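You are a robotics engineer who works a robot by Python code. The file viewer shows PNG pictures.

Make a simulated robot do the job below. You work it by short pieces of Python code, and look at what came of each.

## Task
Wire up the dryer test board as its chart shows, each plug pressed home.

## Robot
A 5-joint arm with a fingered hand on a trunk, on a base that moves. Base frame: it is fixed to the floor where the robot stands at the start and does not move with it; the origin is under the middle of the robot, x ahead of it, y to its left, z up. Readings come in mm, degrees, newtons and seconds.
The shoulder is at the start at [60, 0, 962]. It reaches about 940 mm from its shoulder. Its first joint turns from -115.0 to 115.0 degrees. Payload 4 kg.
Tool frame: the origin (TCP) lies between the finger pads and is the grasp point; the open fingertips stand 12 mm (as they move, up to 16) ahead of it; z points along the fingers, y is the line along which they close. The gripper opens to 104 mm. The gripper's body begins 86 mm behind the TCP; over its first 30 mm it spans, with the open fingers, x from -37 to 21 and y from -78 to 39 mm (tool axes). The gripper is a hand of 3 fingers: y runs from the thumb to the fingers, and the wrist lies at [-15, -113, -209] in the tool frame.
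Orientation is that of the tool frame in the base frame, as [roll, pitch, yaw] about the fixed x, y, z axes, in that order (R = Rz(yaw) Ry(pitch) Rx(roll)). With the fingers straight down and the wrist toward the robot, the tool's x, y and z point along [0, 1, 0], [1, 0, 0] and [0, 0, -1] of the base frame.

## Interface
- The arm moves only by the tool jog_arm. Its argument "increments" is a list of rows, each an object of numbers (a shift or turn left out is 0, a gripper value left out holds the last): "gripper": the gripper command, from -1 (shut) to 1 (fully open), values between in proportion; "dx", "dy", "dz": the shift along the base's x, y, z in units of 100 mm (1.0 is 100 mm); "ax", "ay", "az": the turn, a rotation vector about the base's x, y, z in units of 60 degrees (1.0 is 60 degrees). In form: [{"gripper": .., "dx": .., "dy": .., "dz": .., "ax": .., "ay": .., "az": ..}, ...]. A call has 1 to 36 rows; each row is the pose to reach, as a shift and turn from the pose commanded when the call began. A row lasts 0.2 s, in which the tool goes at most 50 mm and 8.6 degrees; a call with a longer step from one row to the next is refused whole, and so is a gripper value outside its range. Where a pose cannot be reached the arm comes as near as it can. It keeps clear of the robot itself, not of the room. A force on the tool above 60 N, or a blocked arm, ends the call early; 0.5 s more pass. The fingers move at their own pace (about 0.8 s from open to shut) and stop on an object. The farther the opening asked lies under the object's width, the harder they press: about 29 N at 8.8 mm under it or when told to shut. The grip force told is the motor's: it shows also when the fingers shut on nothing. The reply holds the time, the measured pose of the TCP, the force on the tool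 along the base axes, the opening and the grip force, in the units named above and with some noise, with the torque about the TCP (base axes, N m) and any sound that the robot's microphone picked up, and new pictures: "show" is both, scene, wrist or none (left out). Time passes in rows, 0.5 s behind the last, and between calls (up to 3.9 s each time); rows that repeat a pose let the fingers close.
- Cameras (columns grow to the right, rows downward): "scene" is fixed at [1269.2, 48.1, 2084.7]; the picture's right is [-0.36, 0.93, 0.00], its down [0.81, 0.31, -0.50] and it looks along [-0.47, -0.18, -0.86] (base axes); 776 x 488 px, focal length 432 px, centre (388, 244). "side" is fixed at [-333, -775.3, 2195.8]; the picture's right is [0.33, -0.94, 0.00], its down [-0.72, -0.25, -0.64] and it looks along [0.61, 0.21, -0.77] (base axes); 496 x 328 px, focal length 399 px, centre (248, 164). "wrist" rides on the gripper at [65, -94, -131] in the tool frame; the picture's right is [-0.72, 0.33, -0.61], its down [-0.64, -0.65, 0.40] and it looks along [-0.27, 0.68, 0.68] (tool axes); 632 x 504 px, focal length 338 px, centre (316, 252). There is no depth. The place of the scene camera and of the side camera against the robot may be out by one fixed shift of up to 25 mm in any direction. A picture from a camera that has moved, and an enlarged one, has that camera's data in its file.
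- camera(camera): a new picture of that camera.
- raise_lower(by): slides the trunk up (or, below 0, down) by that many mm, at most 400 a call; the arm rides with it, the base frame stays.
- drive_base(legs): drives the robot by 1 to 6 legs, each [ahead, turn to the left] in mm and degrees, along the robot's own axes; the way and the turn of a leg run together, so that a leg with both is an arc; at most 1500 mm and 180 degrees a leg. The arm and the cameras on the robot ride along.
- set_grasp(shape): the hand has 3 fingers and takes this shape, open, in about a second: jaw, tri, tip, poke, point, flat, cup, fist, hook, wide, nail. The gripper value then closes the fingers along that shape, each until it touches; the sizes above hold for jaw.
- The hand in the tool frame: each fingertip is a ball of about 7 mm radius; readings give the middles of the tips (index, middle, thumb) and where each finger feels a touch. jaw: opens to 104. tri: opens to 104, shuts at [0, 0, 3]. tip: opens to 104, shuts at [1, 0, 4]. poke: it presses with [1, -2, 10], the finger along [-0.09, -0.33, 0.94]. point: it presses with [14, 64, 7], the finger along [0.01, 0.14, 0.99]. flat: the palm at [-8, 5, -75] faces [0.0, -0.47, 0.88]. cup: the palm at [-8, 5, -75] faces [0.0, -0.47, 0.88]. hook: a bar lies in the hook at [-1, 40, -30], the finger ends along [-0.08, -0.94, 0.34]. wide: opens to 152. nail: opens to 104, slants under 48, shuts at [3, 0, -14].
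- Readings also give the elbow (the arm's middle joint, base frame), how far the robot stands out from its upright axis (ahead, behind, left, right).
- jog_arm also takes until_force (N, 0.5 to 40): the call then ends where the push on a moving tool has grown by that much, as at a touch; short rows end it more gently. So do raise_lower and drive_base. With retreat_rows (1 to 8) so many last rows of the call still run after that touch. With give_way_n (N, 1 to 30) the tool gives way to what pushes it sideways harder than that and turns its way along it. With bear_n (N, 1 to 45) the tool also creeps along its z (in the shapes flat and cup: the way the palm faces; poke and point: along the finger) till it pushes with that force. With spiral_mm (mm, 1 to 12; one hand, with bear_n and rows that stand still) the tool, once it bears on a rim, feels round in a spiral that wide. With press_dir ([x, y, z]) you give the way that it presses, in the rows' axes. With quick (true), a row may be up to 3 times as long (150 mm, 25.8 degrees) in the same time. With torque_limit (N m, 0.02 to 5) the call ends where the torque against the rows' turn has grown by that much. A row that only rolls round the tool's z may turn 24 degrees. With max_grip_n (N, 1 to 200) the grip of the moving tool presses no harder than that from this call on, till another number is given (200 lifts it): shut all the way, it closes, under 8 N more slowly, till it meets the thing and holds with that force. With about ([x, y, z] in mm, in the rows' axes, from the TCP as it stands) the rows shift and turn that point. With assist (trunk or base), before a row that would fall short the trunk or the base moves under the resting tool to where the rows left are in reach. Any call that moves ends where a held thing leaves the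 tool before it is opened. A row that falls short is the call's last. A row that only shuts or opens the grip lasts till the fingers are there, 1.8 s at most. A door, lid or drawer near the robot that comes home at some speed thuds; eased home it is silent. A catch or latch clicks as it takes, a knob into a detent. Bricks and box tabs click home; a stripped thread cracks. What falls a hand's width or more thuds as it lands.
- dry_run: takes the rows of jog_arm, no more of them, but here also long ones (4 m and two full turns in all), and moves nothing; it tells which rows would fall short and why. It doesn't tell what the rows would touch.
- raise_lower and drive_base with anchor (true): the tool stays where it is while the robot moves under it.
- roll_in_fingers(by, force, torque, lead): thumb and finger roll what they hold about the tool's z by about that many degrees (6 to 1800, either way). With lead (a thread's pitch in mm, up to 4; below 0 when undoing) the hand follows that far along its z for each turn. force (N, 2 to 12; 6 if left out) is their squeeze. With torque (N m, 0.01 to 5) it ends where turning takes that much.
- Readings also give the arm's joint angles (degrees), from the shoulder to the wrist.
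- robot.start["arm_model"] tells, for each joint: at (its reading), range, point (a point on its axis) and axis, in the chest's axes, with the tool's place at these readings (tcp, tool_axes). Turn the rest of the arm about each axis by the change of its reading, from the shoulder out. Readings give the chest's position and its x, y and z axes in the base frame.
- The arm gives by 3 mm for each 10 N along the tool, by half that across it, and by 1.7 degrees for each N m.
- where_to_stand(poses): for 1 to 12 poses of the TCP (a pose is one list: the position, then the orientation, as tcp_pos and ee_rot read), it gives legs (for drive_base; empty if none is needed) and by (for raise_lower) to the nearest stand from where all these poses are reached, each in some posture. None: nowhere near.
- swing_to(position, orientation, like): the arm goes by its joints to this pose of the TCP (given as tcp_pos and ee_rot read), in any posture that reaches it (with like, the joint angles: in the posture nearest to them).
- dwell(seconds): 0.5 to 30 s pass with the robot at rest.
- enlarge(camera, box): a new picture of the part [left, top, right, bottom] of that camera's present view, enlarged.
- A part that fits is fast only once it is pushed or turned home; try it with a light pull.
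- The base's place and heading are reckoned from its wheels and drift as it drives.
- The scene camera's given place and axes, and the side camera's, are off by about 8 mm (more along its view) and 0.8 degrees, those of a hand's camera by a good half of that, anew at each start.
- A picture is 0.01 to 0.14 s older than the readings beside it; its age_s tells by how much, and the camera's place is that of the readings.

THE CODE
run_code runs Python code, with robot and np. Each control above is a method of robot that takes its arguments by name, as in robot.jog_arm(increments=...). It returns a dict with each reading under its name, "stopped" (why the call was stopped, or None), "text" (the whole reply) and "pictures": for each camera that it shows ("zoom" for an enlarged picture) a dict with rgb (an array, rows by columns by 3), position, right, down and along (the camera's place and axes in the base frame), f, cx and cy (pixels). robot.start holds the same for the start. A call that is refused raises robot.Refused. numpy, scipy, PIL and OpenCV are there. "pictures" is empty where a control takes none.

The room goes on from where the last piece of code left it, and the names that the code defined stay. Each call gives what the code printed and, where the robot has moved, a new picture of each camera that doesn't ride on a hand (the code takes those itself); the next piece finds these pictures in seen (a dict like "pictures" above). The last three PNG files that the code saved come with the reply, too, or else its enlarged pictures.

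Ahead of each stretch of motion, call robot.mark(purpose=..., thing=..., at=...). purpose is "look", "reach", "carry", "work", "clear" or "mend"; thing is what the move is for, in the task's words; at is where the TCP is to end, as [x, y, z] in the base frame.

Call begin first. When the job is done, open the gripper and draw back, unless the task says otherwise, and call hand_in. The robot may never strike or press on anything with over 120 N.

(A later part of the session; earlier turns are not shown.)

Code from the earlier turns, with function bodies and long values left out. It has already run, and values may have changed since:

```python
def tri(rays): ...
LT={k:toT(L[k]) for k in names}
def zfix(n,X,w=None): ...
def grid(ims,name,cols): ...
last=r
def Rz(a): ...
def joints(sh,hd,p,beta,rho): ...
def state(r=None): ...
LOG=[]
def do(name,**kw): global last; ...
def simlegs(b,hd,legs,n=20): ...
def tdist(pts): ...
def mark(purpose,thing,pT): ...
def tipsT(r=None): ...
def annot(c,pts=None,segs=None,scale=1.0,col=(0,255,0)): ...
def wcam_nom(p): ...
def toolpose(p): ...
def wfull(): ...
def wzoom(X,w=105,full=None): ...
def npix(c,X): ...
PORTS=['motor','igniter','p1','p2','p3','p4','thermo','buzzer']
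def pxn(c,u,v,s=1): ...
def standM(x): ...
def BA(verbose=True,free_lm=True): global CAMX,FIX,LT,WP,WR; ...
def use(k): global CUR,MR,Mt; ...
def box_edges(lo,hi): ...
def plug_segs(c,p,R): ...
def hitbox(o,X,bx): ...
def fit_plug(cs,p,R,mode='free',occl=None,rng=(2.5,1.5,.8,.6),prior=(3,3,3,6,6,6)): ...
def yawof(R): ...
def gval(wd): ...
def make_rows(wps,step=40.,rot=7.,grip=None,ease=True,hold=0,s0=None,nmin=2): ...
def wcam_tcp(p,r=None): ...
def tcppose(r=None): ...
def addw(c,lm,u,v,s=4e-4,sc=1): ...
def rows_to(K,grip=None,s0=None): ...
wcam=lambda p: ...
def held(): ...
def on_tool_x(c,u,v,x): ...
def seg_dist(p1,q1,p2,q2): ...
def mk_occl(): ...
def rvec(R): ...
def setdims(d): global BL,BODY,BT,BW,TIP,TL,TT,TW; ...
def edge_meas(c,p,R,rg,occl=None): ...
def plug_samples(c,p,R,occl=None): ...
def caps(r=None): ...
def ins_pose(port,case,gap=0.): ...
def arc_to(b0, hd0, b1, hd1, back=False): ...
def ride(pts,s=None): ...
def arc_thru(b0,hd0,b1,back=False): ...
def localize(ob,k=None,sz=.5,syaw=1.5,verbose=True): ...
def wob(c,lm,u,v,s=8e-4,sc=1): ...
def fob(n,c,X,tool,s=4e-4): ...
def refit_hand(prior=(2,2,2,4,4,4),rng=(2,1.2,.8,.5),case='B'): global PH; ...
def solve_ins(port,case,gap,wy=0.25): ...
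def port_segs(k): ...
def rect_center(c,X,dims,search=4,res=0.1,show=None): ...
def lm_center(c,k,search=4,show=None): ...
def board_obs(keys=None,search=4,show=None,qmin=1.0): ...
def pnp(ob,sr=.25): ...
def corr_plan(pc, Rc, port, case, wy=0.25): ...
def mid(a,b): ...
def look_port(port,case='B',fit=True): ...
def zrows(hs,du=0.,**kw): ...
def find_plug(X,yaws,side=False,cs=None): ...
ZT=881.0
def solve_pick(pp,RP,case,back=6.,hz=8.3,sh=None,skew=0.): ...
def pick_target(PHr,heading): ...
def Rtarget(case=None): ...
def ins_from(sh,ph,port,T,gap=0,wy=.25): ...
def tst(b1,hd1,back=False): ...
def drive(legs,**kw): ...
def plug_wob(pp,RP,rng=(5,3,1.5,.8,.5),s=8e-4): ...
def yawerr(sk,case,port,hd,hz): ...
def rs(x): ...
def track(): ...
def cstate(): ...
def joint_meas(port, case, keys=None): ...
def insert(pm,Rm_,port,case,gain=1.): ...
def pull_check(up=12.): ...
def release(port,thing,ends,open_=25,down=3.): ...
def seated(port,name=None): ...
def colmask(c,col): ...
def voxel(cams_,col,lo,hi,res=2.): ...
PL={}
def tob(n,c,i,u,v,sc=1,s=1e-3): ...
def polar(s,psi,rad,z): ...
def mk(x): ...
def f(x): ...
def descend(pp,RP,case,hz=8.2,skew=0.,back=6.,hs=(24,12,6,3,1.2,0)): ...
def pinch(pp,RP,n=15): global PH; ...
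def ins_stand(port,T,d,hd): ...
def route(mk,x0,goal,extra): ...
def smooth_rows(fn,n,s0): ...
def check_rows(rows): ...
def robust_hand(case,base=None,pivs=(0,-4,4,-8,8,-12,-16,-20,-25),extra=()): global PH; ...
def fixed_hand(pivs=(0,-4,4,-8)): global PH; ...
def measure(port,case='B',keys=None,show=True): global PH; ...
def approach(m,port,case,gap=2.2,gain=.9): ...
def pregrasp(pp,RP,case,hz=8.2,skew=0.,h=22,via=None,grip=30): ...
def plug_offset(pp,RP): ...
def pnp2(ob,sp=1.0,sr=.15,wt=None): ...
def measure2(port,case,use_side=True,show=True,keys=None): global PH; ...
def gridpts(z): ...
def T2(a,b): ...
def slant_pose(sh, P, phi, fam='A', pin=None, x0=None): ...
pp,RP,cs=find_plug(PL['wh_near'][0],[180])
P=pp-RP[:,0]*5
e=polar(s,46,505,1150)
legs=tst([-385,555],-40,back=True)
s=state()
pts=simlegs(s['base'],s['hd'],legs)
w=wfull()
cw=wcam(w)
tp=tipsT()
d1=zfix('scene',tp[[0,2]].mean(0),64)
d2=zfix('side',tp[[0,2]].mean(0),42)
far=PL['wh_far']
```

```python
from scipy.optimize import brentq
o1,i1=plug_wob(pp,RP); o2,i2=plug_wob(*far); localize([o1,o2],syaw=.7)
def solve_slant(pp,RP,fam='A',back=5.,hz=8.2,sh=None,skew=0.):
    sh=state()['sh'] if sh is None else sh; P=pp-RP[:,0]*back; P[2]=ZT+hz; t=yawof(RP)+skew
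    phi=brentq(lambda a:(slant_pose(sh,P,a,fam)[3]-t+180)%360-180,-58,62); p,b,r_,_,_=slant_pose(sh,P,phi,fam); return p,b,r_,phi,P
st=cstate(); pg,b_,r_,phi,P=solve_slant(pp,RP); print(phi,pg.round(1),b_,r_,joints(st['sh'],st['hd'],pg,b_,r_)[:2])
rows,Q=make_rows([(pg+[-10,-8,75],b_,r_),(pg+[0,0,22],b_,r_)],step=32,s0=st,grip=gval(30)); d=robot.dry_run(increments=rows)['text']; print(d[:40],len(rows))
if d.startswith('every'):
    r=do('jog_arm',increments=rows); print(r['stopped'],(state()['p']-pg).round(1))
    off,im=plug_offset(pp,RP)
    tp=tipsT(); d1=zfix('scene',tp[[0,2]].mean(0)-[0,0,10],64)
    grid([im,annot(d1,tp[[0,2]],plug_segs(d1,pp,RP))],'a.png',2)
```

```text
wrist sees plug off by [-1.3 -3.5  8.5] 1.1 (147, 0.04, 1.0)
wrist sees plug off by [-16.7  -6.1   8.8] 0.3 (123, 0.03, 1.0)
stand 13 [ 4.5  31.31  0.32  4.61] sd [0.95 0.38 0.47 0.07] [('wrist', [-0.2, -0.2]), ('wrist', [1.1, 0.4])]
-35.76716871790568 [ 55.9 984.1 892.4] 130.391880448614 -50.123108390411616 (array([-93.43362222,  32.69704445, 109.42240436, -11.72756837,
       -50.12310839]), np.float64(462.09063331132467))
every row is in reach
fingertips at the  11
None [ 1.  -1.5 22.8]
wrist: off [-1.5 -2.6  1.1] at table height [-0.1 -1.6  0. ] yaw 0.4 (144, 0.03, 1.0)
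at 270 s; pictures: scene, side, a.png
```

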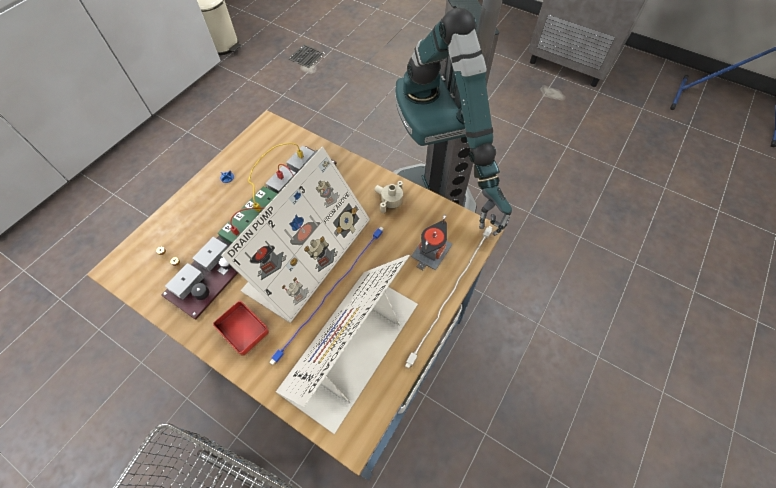

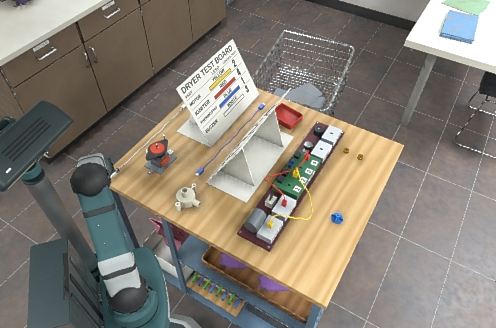

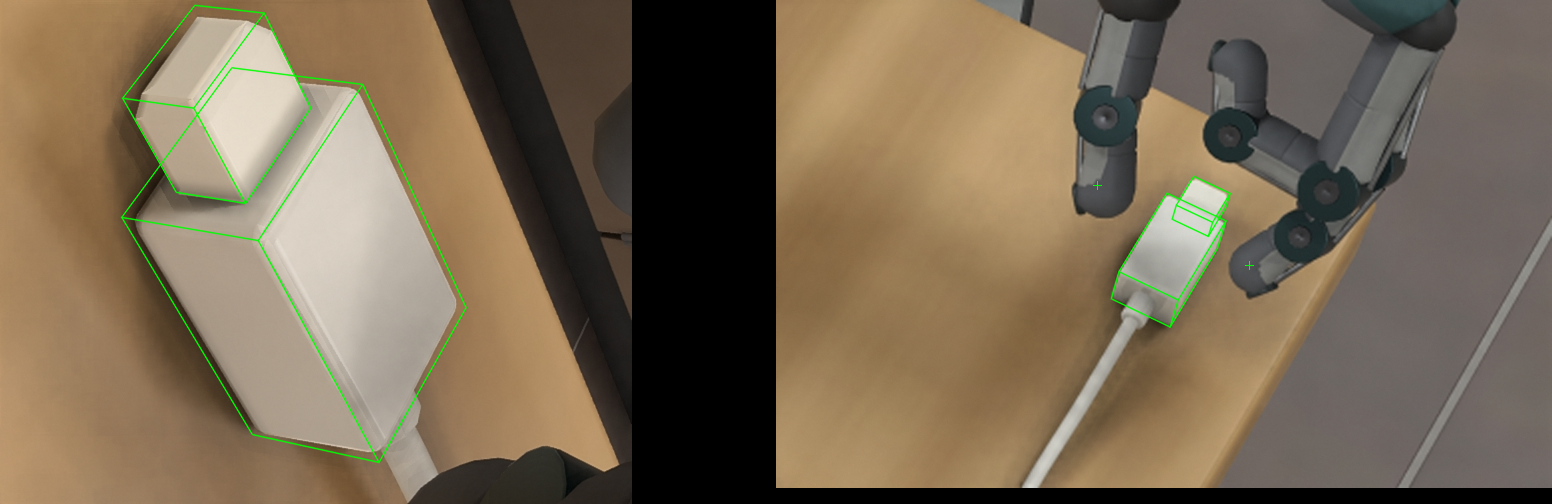

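```python
def descend2(pp,RP,fam='A',hz=8.2,back=5.,hs=(24,12,6,3,1.2,0),skew=0.):
    st=cstate(); pg,b_,r_,phi,P=solve_slant(pp,RP,fam,back,hz,skew=skew); g=st['p'][2]-pg[2]
    r=do('jog_arm',increments=rows_to([(pg+[0,0,h],b_,r_) for h in hs if h<g-2],s0=st),until_force=2.5)
    print('down',r['stopped'],'touch',r.get('touch'),r['wrist_force'],(state()['p']-pg).round(1),'tips',tipsT()[[0,2]].round(1).tolist(),'phi',round(phi,1)); return r,phi
pq=pp+[-.7,-2.,0]
r,phi0=descend2(pq,RP)
if not r['stopped']:
    pinch(pq,RP,n=5)
    pe,Re=held(); c=wzoom(pe,120); a,b,q=fit_plug([c],pe,Re,occl=mk_occl()); print((a-pe).round(1),rvec(b@Re.T).round(1),q)
    tp=tipsT(); d1=zfix('scene',tp[[0,2]].mean(0),64); print(tp.round(1))
    grid([annot(c,None,plug_segs(c,a,b)),annot(d1,tp[[0,2]],plug_segs(d1,pp,RP))],'a.png',2)
```

```text
down None touch [[2.9, 23.8, 13.4], None, None] [1.6, -0.7, 0.9] [ 0.1 -1.6 -0.4] tips [[58.0, 1003.0, 888.7], [57.9, 958.0, 890.1]] phi -35.9
pinch 12.3 2.5 [[0.1, 13.6, 5.1], [-8.6, -4.5, -49.7], [-0.3, -16.3, 2.9]] [[1.0, 10.3, 6.5], None, [-0.4, -10.6, 2.7]] [0.9, 0.1, 1.5]
[-1.  -2.2  1.4] [-2.5 -0.3 -0.6] (112, 0.02, 1.0)
[[ 58.  994.2 888.2]
 [ 33.  975.9 937.7]
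 [ 57.  964.3 890.1]]
at 273 s; pictures: scene, side, a.png
```

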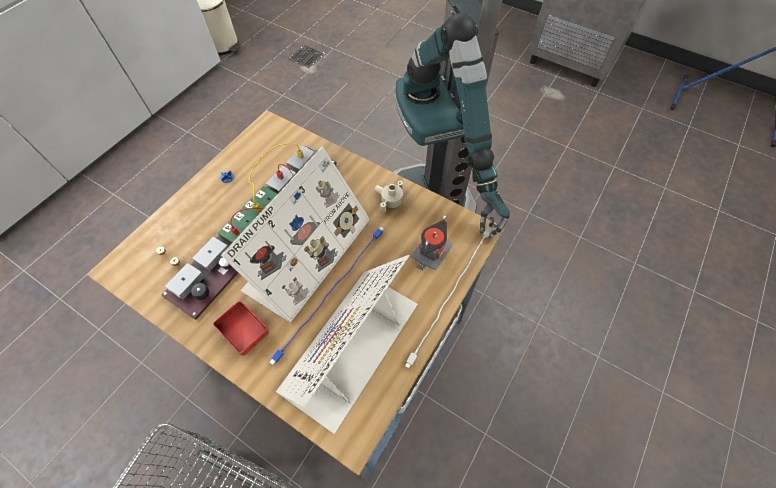

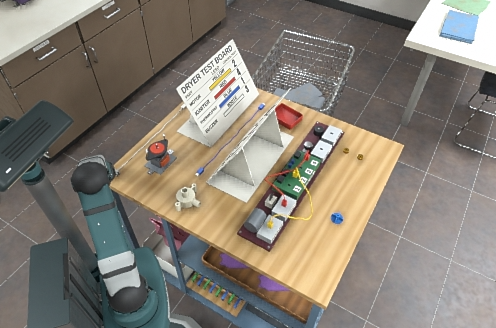

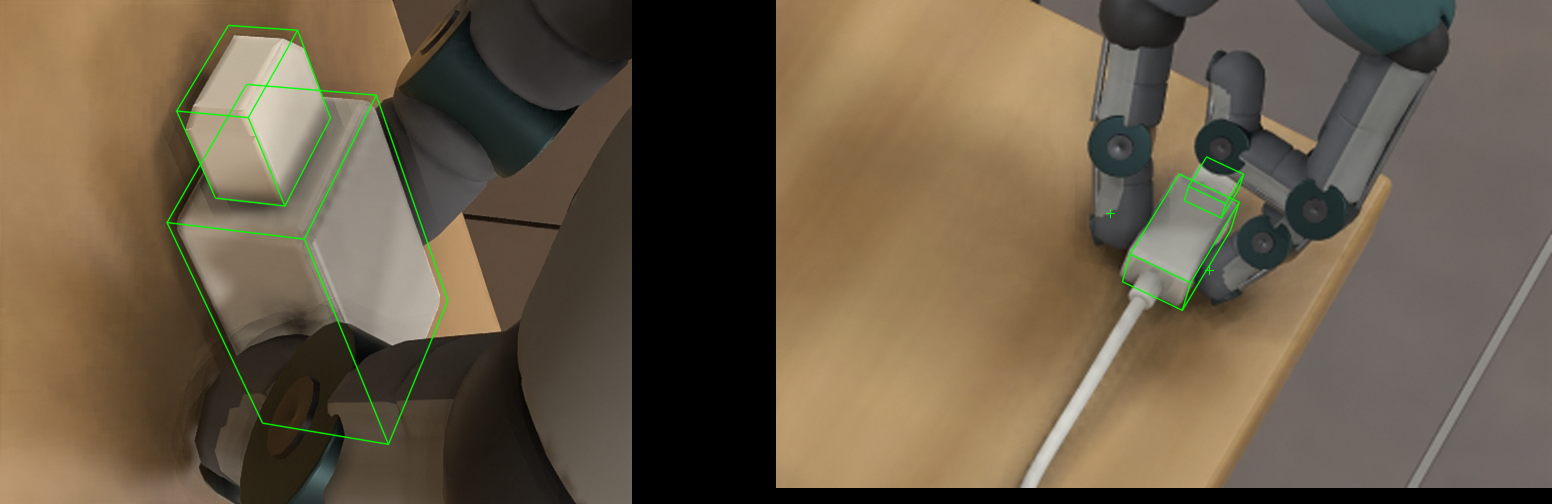

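```python
def pivot(phi0,phi1,fam='A',shift=(0,0,0),bump=.5,n=None,dry=False,uf=8):
    s=state(); pin=np.array(last['fingertips'])[[0,2]].mean(0); P=s['p']+s['R']@pin
    n=n or max(6,int(abs(phi1-phi0)/4.2)+2); v=np.ones(n); v[[0,-1]]=.35; v[[1,-2]]=.7; f=np.cumsum(v)/v.sum()
    k0=slant_pose(s['sh'],P,phi0,fam,pin); s0=dict(s); s0['p'],s0['beta'],s0['rho']=k0[:3]
    print('start mismatch',(k0[0]-s['p']).round(2),round(k0[1]-s['beta'],2),round(k0[2]-s['rho'],2))
    K=[]; x0=[k0[3],k0[1],k0[2]]
    for a in f:
        k=slant_pose(s['sh'],P+np.array(shift)*a+[0,0,bump*np.sin(np.pi*a)],phi0+(phi1-phi0)*a,fam,pin,x0); x0=[k[3],k[1],k[2]]; K.append(k[:3])
    rows=rows_to(K,s0=s0); d=robot.dry_run(increments=rows)['text']; print(d[:60],len(rows),'end yaw',round(k[3],1))
    if dry or not d.startswith('every'): return K
    r=do('jog_arm',increments=rows,until_force=uf); print('pivot',r['stopped'],r['wrist_force'],r['finger_force'],r['grip_width'],r['fingertips'],r.get('touch'),(state()['p']-K[-1][0]).round(1),r['time']); return K,k[3]
mark('work','turn the white plug into the plugging grip',state()['p']+[6,-10,0])
K,tend=pivot(phi0,54,shift=(6,-10,.3))
s=state(); pin=s['p']+s['R']@np.array(last['fingertips'])[[0,2]].mean(0)
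Re=Rz(tend); pe=pin+Re[:,0]*5-[0,0,1.]; PH=(s['R'].T@(pe-s['p']),s['R'].T@Re)
im=robust_hand('A',pivs=(0,-5,5,-10,10,-20,20))
d1=zfix('scene',pin,100)
grid([im,annot(d1,None,plug_segs(d1,*held()))],'a.png',2)
```

```text
start mismatch [-0.01  0.01 -0.01] 0.14 -0.16
every row is in reach
fingertips at the last pose, as now be 23 end yaw 88.3
pivot None [0.7, -0.1, 2.2] 3.0 11.6 [[-0.1, 12.0, 4.8], [-7.8, -2.8, -53.6], [0.1, -14.1, 3.0]] [[-0.5, 8.1, 4.0], None, [-0.9, -12.0, 4.5]] [ 0.1  0.7 -1.3] 277.7
best 0 [ 0.5 -6.7 10.6] (119, 0.03, 1.0) theta 42.9 pinch in plug [-3.7 -1.2 -0.7]
at 278 s; pictures: scene, side, a.png
```

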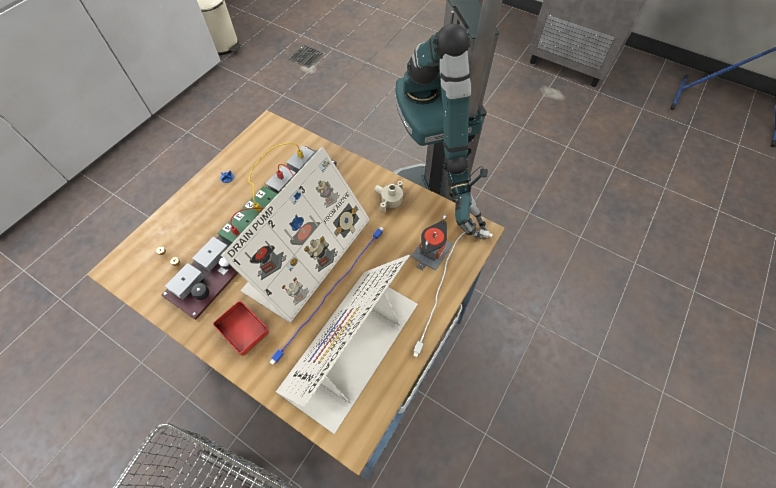

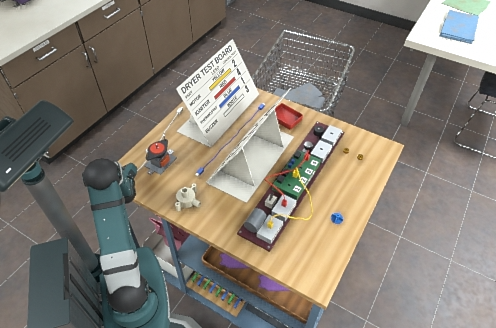

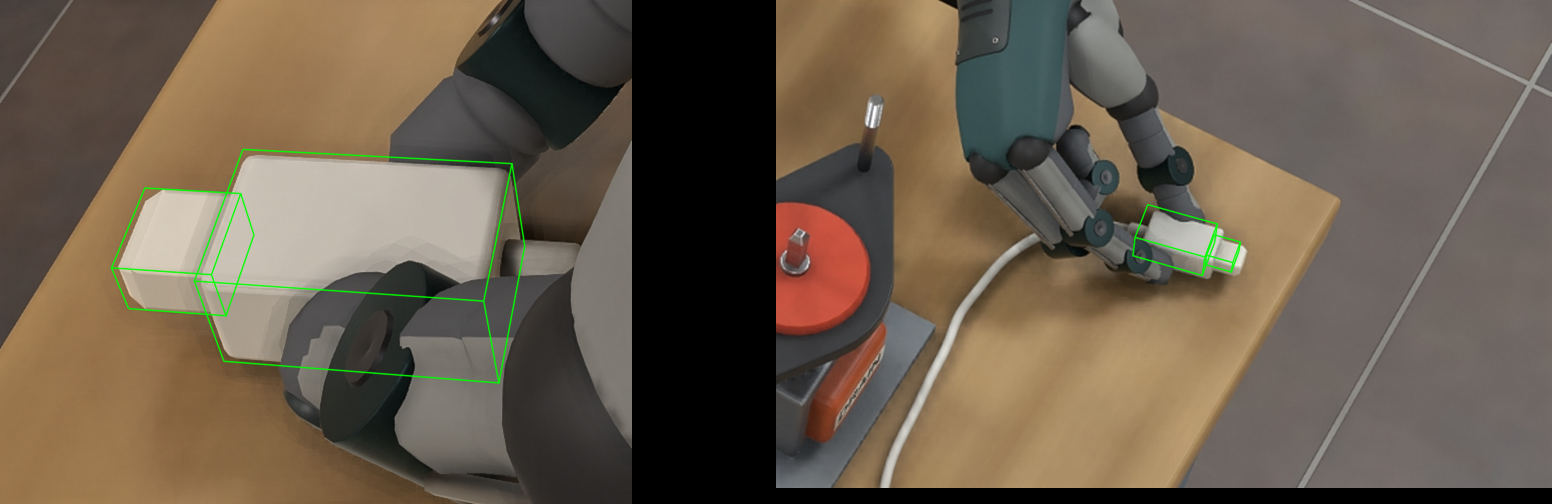

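```python
r=do('jog_arm',increments=[dict(gripper=-1.)]*2,max_grip_n=22); print(r['grip_width'],r['finger_force'],r['fingertips'],r.get('touch'),r['wrist_force'])
im=robust_hand('A',pivs=(0,-5,5))
print(PH[0].round(1),PH[1].round(3))
TGT=pick_target(PH[1],50); print(TGT)
for port in('p3','buzzer'):
    b,sh,ang,W=ins_stand(port,TGT,620,0); print(port,b.round(),np.round(ang,1),W.round())
d1=zfix('scene',held()[0],64)
grid([im,annot(d1,None,plug_segs(d1,*held()))],'a.png',2)
```

```text
11.5 10.4 [[0.6, 10.7, 3.7], [-8.4, -3.1, -58.0], [1.1, -12.7, 1.9]] [[0.0, 7.1, 2.5], None, [-0.4, -10.7, 2.6]] [0.0, 0.1, 1.6]
best 0 [-0.  -0.8 -1.3] (115, 0.03, 1.0) theta 43.7 pinch in plug [-3.8 -1.3  0.2]
[ 3.2 -2.9  5.5] [[ 0.683 -0.095  0.725]
 [-0.157 -0.987  0.019]
 [ 0.714 -0.127 -0.689]]
[[-0.  0. -1.]
 [-0. -1.  0.]
 [-1.  0.  0.]]
p3 [-123. -302.] [ 52.2 118.4 -50.9] [ 317.  188. 1092.]
buzzer [ 131. -329.] [ 52.2 118.4 -50.9] [ 571.  161. 1086.]
at 279 s; pictures: scene, side, a.png
```

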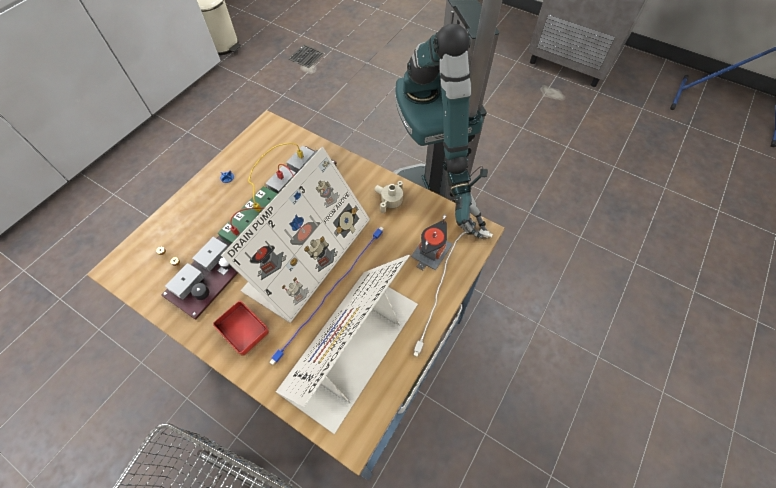

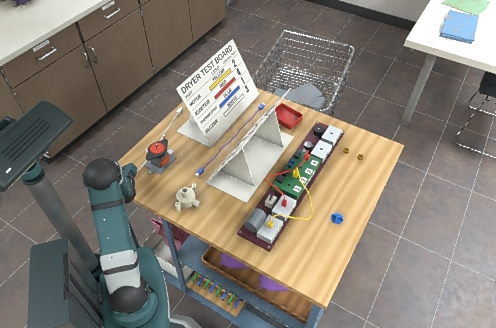

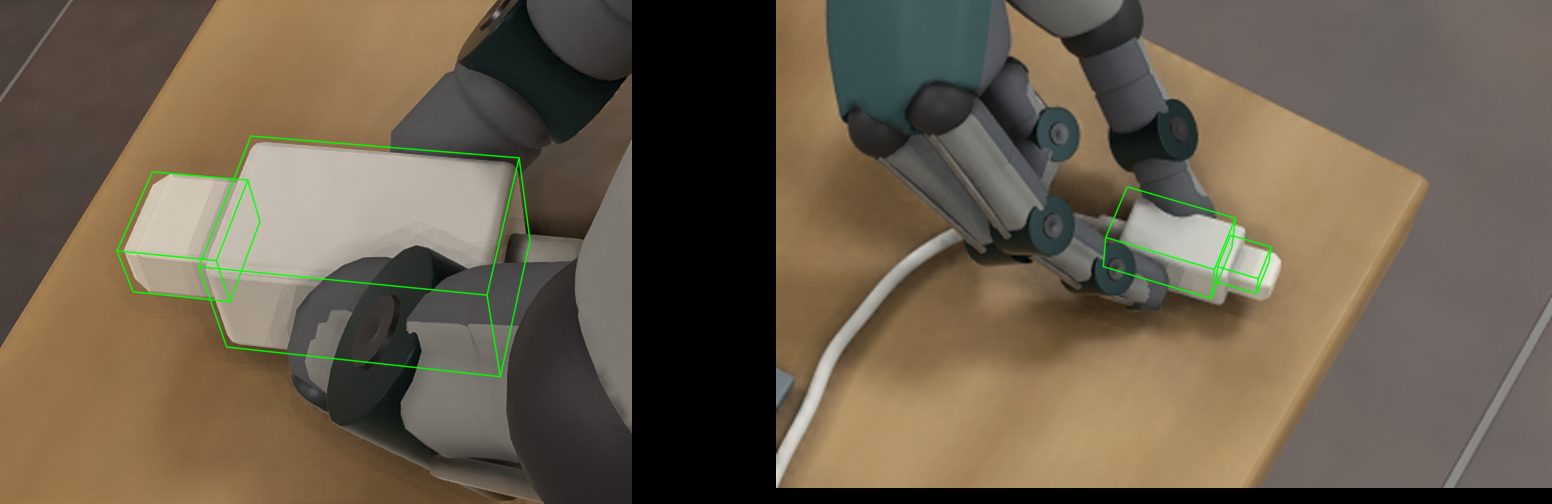

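```python
st=cstate(); b_,r_=st['beta'],st['rho']; print(b_,r_)
e=polar(st,36,450,1470); print(e.round())
wps=[(st['p']+[8,12,45],b_,r_),(np.array([135,1030,1130.]),b_-3,r_+3),(np.array([125,1020,1300.]),110,74),(np.array([75,975,1415.]),108,76),(e,108,76)]
rows,Q=make_rows(wps,step=30,s0=st); print(len(rows),[(joints(st['sh'],st['hd'],*w_)[0].round().tolist()) for w_ in wps])
d=robot.dry_run(increments=rows)['text']; print(d[:200])
if d.startswith('every'):
    mark('carry','white lead to control port 3',LT['p3']+[0,0,40])
    r=do('jog_arm',increments=rows); print(r['stopped'],r['wrist_force'],r['finger_force'],r.get('heard'),state()['p'].round())
    im=robust_hand('A',pivs=(0,-5,5,-10))
    d1=zfix('scene',state()['p']-[0,0,250],300)
    grid([im,d1.rgb],'a.png',2)
```

```text
118.15378502977667 66.32146104307868
[  28.  770. 1470.]
29 [[-87.0, 31.0, 119.0, -31.0, 66.0], [-86.0, 22.0, 96.0, -3.0, 69.0], [-86.0, 13.0, 85.0, 13.0, 74.0], [-86.0, 2.0, 80.0, 25.0, 76.0], [-72.0, -23.0, 95.0, 37.0, 76.0]]
would fall short: row 27, 28, 29 (row 27: joint 2 at its end (1 is at the shoulder); short by 25.0 mm and 2.0 degrees; the last pose is in reach with the trunk moved by -100.0 mm; with assist the robo
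at 279 s; pictures: scene, side
```

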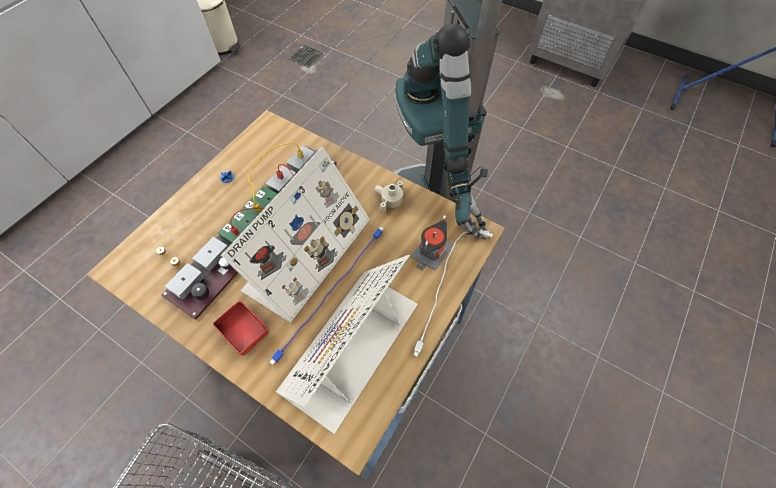

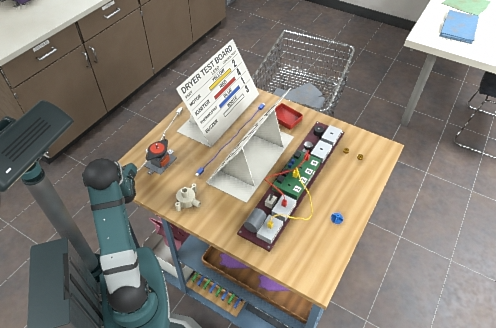

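```python
e=polar(st,38,485,1475); print(e.round())
wps=[(st['p']+[8,12,45],b_,r_),(np.array([135,1030,1130.]),b_-2,r_+2),(np.array([125,1020,1300.]),113,71),(np.array([80,980,1415.]),112,72),(e,112,72)]
rows,Q=make_rows(wps,step=30,s0=st); print(len(rows),[(joints(st['sh'],st['hd'],*w_)[0].round().tolist()) for w_ in wps])
d=robot.dry_run(increments=rows)['text']; print(d[:200])
if d.startswith('every'):
    mark('carry','white lead to control port 3',LT['p3']+[0,0,40])
    r=do('jog_arm',increments=rows); print(r['stopped'],r['wrist_force'],r['finger_force'],r.get('heard'),state()['p'].round())
    im=robust_hand('A',pivs=(0,-5,5,-10))
    d1=zfix('scene',state()['p']-[0,0,250],300)
    grid([im,d1.rgb],'a.png',2)
```

```text
[  46.  804. 1475.]
28 [[-87.0, 31.0, 119.0, -31.0, 66.0], [-86.0, 22.0, 96.0, -1.0, 68.0], [-86.0, 14.0, 81.0, 18.0, 71.0], [-86.0, 6.0, 74.0, 33.0, 72.0], [-75.0, -15.0, 85.0, 43.0, 72.0]]
would fall short: row 25, 26 (row 25: the arm would meet the robot's body; short by 19.0 mm and 1.0 degrees; another posture of the arm reaches the last pose; with assist the robot looks for a place f
at 279 s; pictures: scene, side
```

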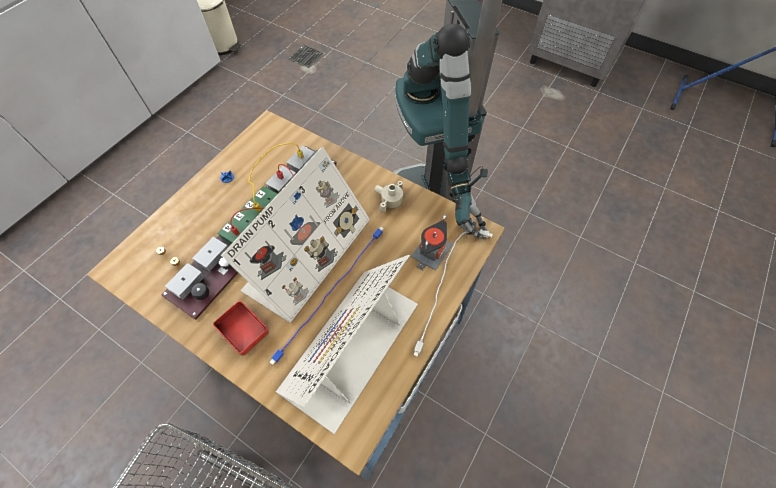

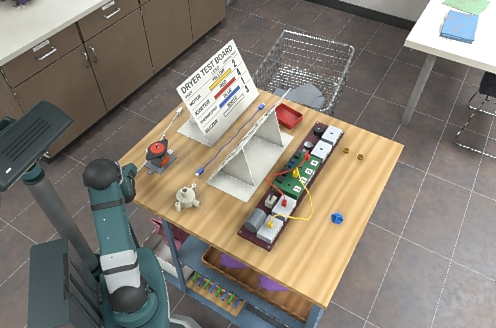

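```python
for (h4,L4,z4),(h,L,z) in [((47,610,1400),(38,540,1460)),((46,620,1390),(30,520,1460)),((46,620,1390),(35,560,1450)),((46,620,1390),(20,500,1470)),((46,620,1390),(40,570,1440))]:
    e=polar(st,h,L,z)
    wps=[(st['p']+[8,12,45],b_,r_),(np.array([135,1030,1130.]),b_-2,r_+2),(np.array([130,1020,1290.]),113,71),(polar(st,h4,L4,z4),112,72),(e,112,72)]
    rows,Q=make_rows(wps,step=30,s0=st); print(h,L,z,e.round(),wps[3][0].round(),len(rows),robot.dry_run(increments=rows)['text'][:110])
```

```text
38 540 1460 [  89.  838. 1460.] [  80.  951. 1400.] 26 every row is in reach
fingertips at the last pose, as now bent (base frame): [[535.0, -88.0, 1457.0], [492.0, 
30 520 1460 [ 114.  765. 1460.] [  94.  951. 1390.] 28 every row is in reach
fingertips at the last pose, as now bent (base frame): [[538.0, -166.0, 1457.0], [489.0,
35 560 1450 [ 123.  826. 1450.] [  94.  951. 1390.] 26 every row is in reach
fingertips at the last pose, as now bent (base frame): [[564.0, -109.0, 1447.0], [519.0,
20 500 1470 [ 134.  676. 1470.] [  94.  951. 1390.] 31 every row is in reach
fingertips at the last pose, as now bent (base frame): [[531.0, -259.0, 1467.0], [477.0,
40 570 1440 [ 100.  872. 1440.] [  94.  951. 1390.] 24 every row is in reach
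fingertips at the last pose, as now bent (base frame): [[555.0, -58.0, 1437.0], [514.0,
at 279 s; pictures: scene, side
```

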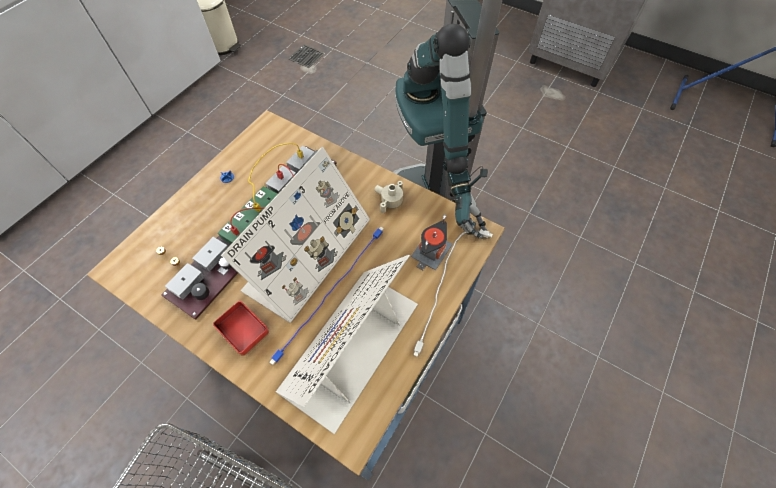

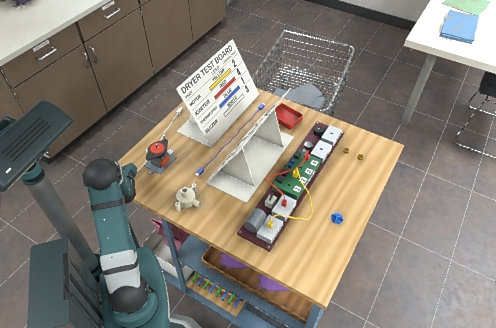

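```python
e=polar(st,31,512,1475)
wps=[(st['p']+[8,12,45],b_,r_),(np.array([135,1030,1130.]),b_-2,r_+2),(np.array([130,1020,1290.]),113,71),(polar(st,47,615,1400),112,72),(e,112,72)]
rows,Q=make_rows(wps,step=30,s0=st); d=robot.dry_run(increments=rows)['text']; print(len(rows),d[:100])
if d.startswith('every'):
    mark('carry','white lead to control port 3',LT['p3']+[0,0,40])
    r=do('jog_arm',increments=rows); print(r['stopped'],r['wrist_force'],r['finger_force'],r.get('heard'),state()['p'].round())
    im=robust_hand('A',pivs=(0,-5,5,-10))
    d1=zfix('scene',state()['p']-[0,0,300],300)
    grid([im,d1.rgb],'a.png',2)
```

```text
28 every row is in reach
fingertips at the last pose, as now bent (base frame): [[528.0, -159.0, 1472.0
None [-1.1, 0.3, 0.8] 9.4 None [ 104.  769. 1473.]
best -5 [ 0.6 -5.4 -1.1] (122, 0.04, 1.0) theta 49.1 pinch in plug [-4.1 -0.7 -0.5]
at 289 s; pictures: scene, side, a.png
```

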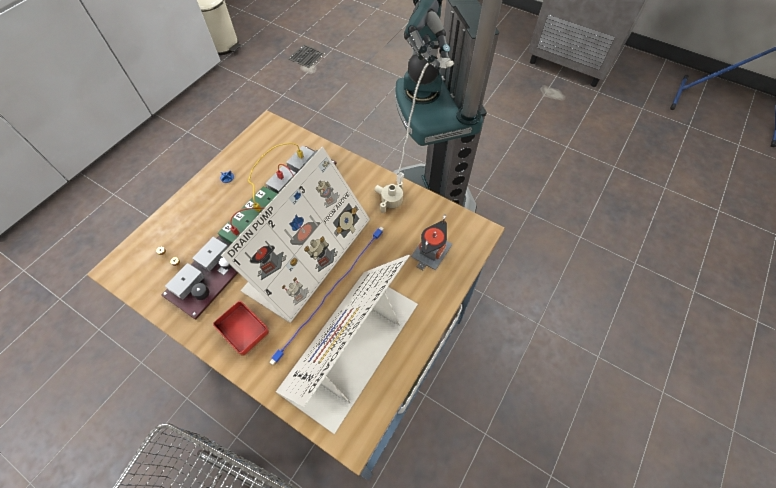

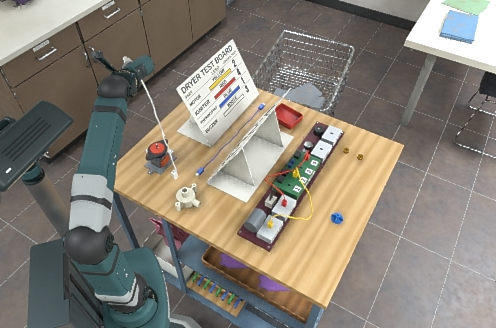

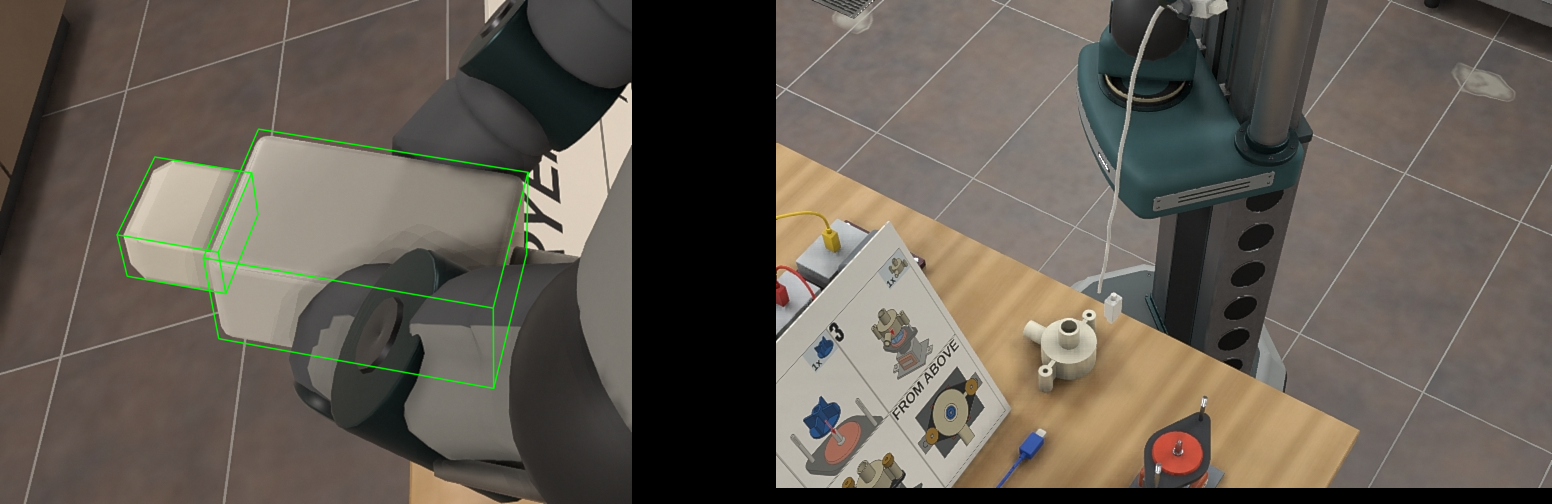

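```python
im=robust_hand('A',pivs=(0,-5,5,-10))
d1=zfix('scene',state()['p']-[0,0,430],130); d2=zfix('side',state()['p']-[0,0,430],100)
grid([d1.rgb,annot(d2,scale=1.5)],'a.png',2)
TGT=pick_target(PH[1],50)
for port in('p3',):
    b,sh,ang,W=ins_stand(port,TGT,650,0); print(port,b.round(),np.round(ang,1),W.round())
for n,kw,r in LOG:
    if 104<r['time']<210: print(n,round(r['time'],1),np.round(r['tcp_pos']),r['finger_force'],kw.get('max_grip_n'))
```

```text
best -10 [-0.  -2.5 -0.7] (123, 0.05, 0.99) theta 51.6 pinch in plug [-4.1 -0.7 -0.4]
p3 [-185. -301.] [ 49.2 114.8 -59. ] [ 299.  191. 1077.]
drive_base 104.7 [-506.  716. 1083.] 0.0 None
jog_arm 110.0 [ 383.  766. 1100.] 0.1 None
drive_base 118.5 [1430. -255. 1101.] 0.0 None
jog_arm 124.4 [731. -22. 937.] 0.1 None
jog_arm 126.9 [728. -19. 891.] 0.0 None
jog_arm 128.4 [728. -19. 891.] 15.0 15
jog_arm 133.7 [ 922.  -28. 1450.] 14.6 None
drive_base 141.2 [ 922.  -26. 1450.] 14.7 None
drive_base 165.8 [ -314. -1716.  1450.] 15.0 None
drive_base 176.2 [ -208. -1760.  1450.] 15.3 None
jog_arm 184.7 [ 391. -738. 1414.] 22.0 22
jog_arm 202.4 [ 526. -692. 1139.] 22.1 None
drive_base 209.3 [ 678. -737. 1139.] 22.0 None
at 297 s; pictures: a.png
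```

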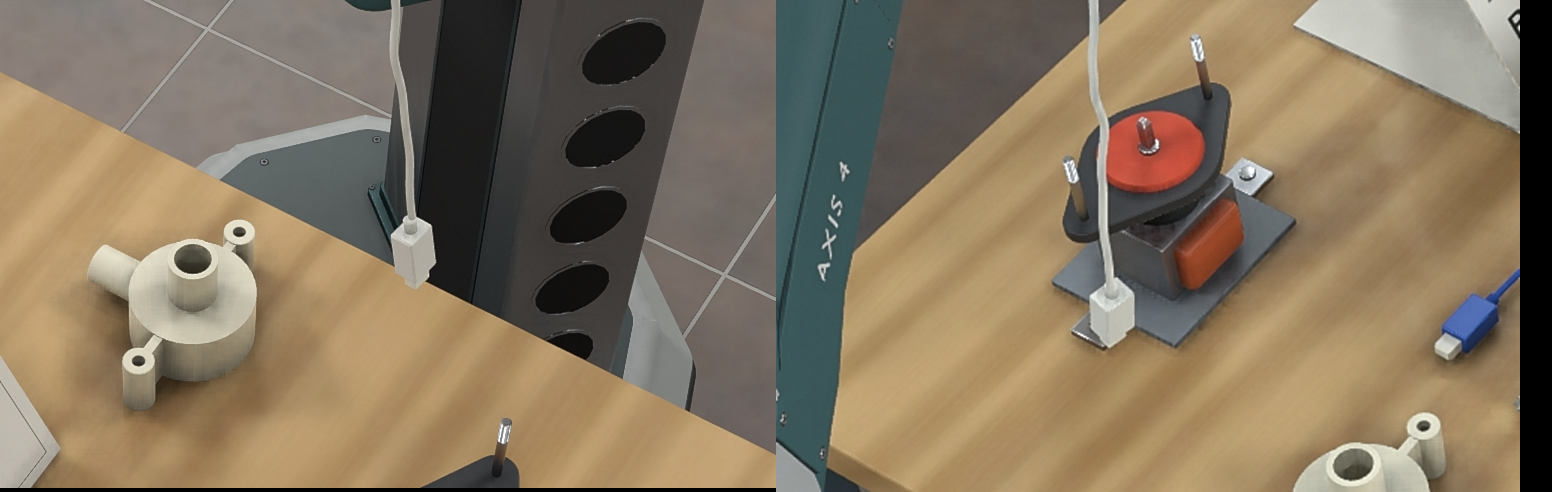

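```python
legs=route(lambda x:[[0,x[0]],[x[1],0],[x[2],x[3]]],[-52,560,640,95],[-20,-400],lambda x,pts:[(pts[-1,2]-2)*10,(pts[39,0]+415)])
r=drive(legs)
w=wfull(); s=state(); z1=zfix('scene',s['p']-[0,0,440],130); z2=zfix('side',s['p']-[0,0,440],100)
cw=wcam(w)
grid([annot(cw,np.array([LT[k] for k in PORTS])),z1.rgb],'a.png',2)
```

```text
[[-381.0, 545.0, -94.0], [-415.0, 6.0, -94.0], [-20.0, -400.0, 2.0]] clear 381.0
hand [[114.0, 746.0], [152.0, 507.0], [90.0, 270.0], [74.0, 1.0], [77.0, -233.0], [201.0, -81.0]]
legs [[0.0, -52.4], [539.6, 0.0], [637.7, 95.6]] min clearance 381.0 end [ -20. -400.    2.]
stopped None cut leg 3 heard None base [ -13. -391.] 2.9 tcp [ 180.  105. 1473.] t 310.5
at 311 s; pictures: scene, side, a.png
```

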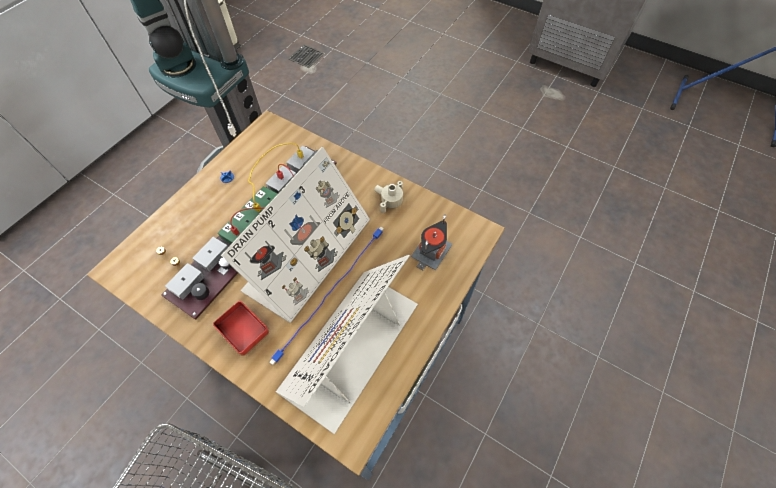

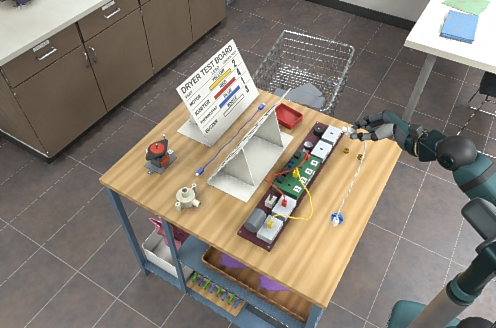

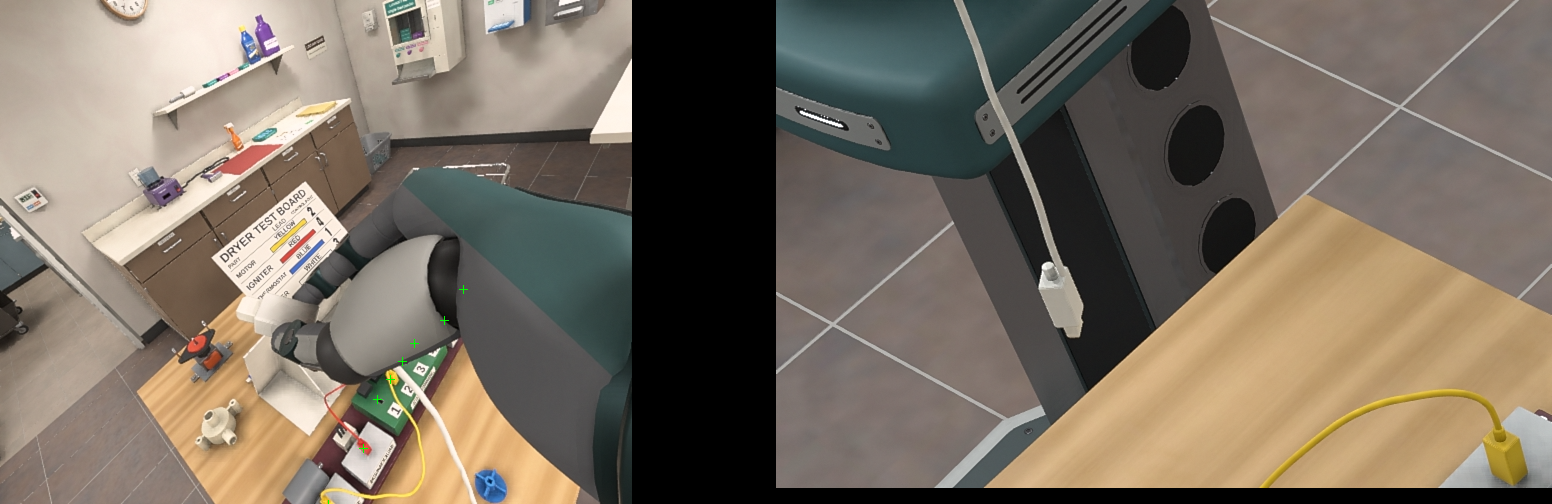

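```python
im=robust_hand('A',pivs=(0,-5,-10))
TGT=pick_target(PH[1],50); st=cstate()
print(ins_stand('p3',TGT,650,0)); print(ins_from(st['sh'],PH,'p3',TGT))
z1=zfix('scene',st['p']-[20,30,455],64); z2=zfix('side',st['p']-[20,30,455],42)
grid([im,z1.rgb,annot(z2,scale=1.5)],'a.png',2)
print(last['finger_force'],PH[1].round(3))
```

```text
best -10 [-0.2 -5.  -0.8] (125, 0.08, 0.99) theta 56.6 pinch in plug [-4.9 -1.   0.8]
(array([-214.26803479, -284.54223402]), array([-154.26803479, -284.54223402]), (np.float64(47.2175171936674), np.float64(112.0640678103376), np.float64(-63.586401050093386)), array([ 287.22298095,  192.51717845, 1066.10718841]))
(array([446.13502625, 326.13432471, 961.78639396]), np.float64(112.06853718723957), np.float64(-63.09546325900227), array([ 0.25885345,  0.37580118, 15.13635236]))
10.1 [[ 0.83  -0.055  0.555]
 [-0.103 -0.993  0.055]
 [ 0.548 -0.103 -0.83 ]]
at 318 s; pictures: a.png
```

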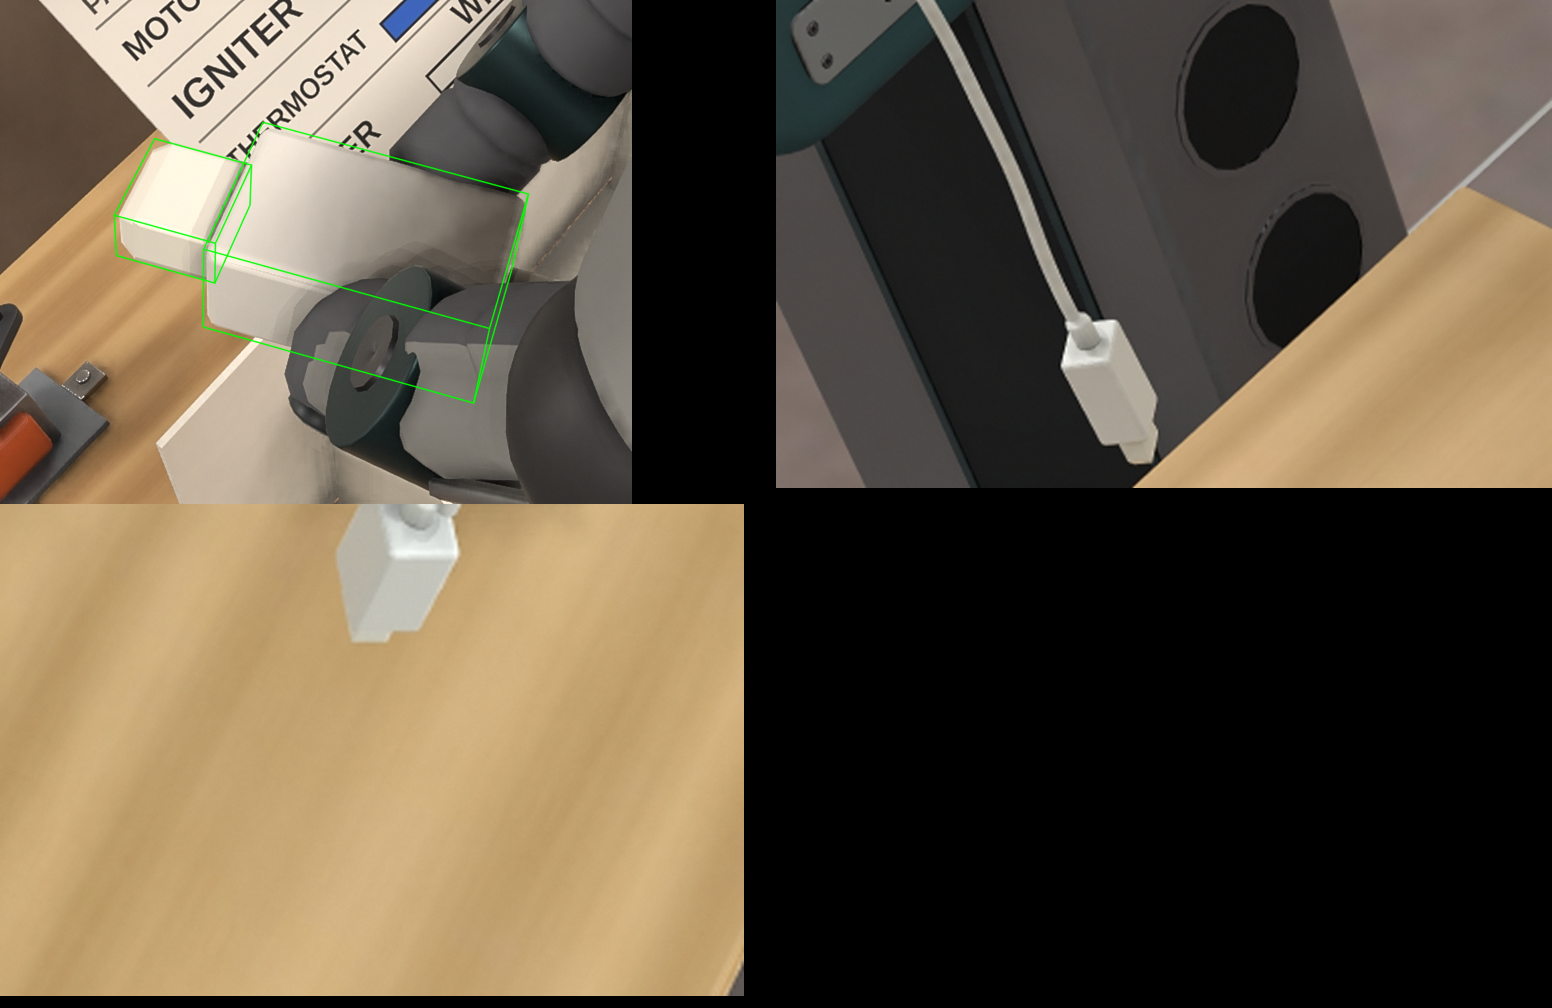

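```python
def ray(c,u,v):
    n=pxn(c,u,v,1); d=c.R@np.array([n[0],n[1],1.]); return c.pos,d/np.linalg.norm(d)
Yh,e=tri([ray(z1,332,385),ray(z2,263,47)]); print('hanging plug offset',(Yh-state()['p']).round(),e)
r=drive([[0.,-33.]])
st=cstate()
b1,r1=slant_pose(st['sh'],np.array([670,105,1380.]),86)[1:3]; print(b1,r1)
wps=[(np.array([560,60,1455.]),103,80),(np.array([668,104,1395.]),b1,r1),(np.array([664,106,1355.]),b1,r1),(np.array([625,108,1300.]),98,82),(np.array([575,108,1220.]),110,70),(np.array([540,108,1140.]),124,55)]
rows,Q=make_rows(wps,step=22,s0=st); d=robot.dry_run(increments=rows)['text']; print(len(rows),d[:150],[round(joints(st['sh'],st['hd'],*w_)[1]) for w_ in wps])
if d.startswith('every') and len(rows)<=36:
    r=do('jog_arm',increments=rows); print(r['stopped'],r['wrist_force'],r.get('heard'),state()['p'].round())
z1=zfix('scene',[600,100,920],170); z2=zfix('side',[600,100,920],120)
grid([z1.rgb,annot(z2,scale=1.5)],'a.png',2)
```

```text
hanging plug offset [  23.  -16. -466.] [np.float64(0.7041045627515758), np.float64(0.7041045627516122)]
legs [[0.0, -33.0]] min clearance 392.0 end [ -13. -391.  -30.]
stopped None cut None heard None base [ -13. -391.] -30.2 tcp [ 421.  -82. 1474.] t 324.7
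93.19360110740958 87.59024324764997
31 every row is in reach
fingertips at the last pose, as now bent (base frame): [[762.0, -909.0, 1137.0], [736.0, -954.0, 1177.0], [738.0, -904.0, 1137.0 [648, 672, 651, 613, 582, 580]
None [-0.5, 0.0, 0.0] None [ 539.  109. 1142.]
at 332 s; pictures: scene, side, a.png
```

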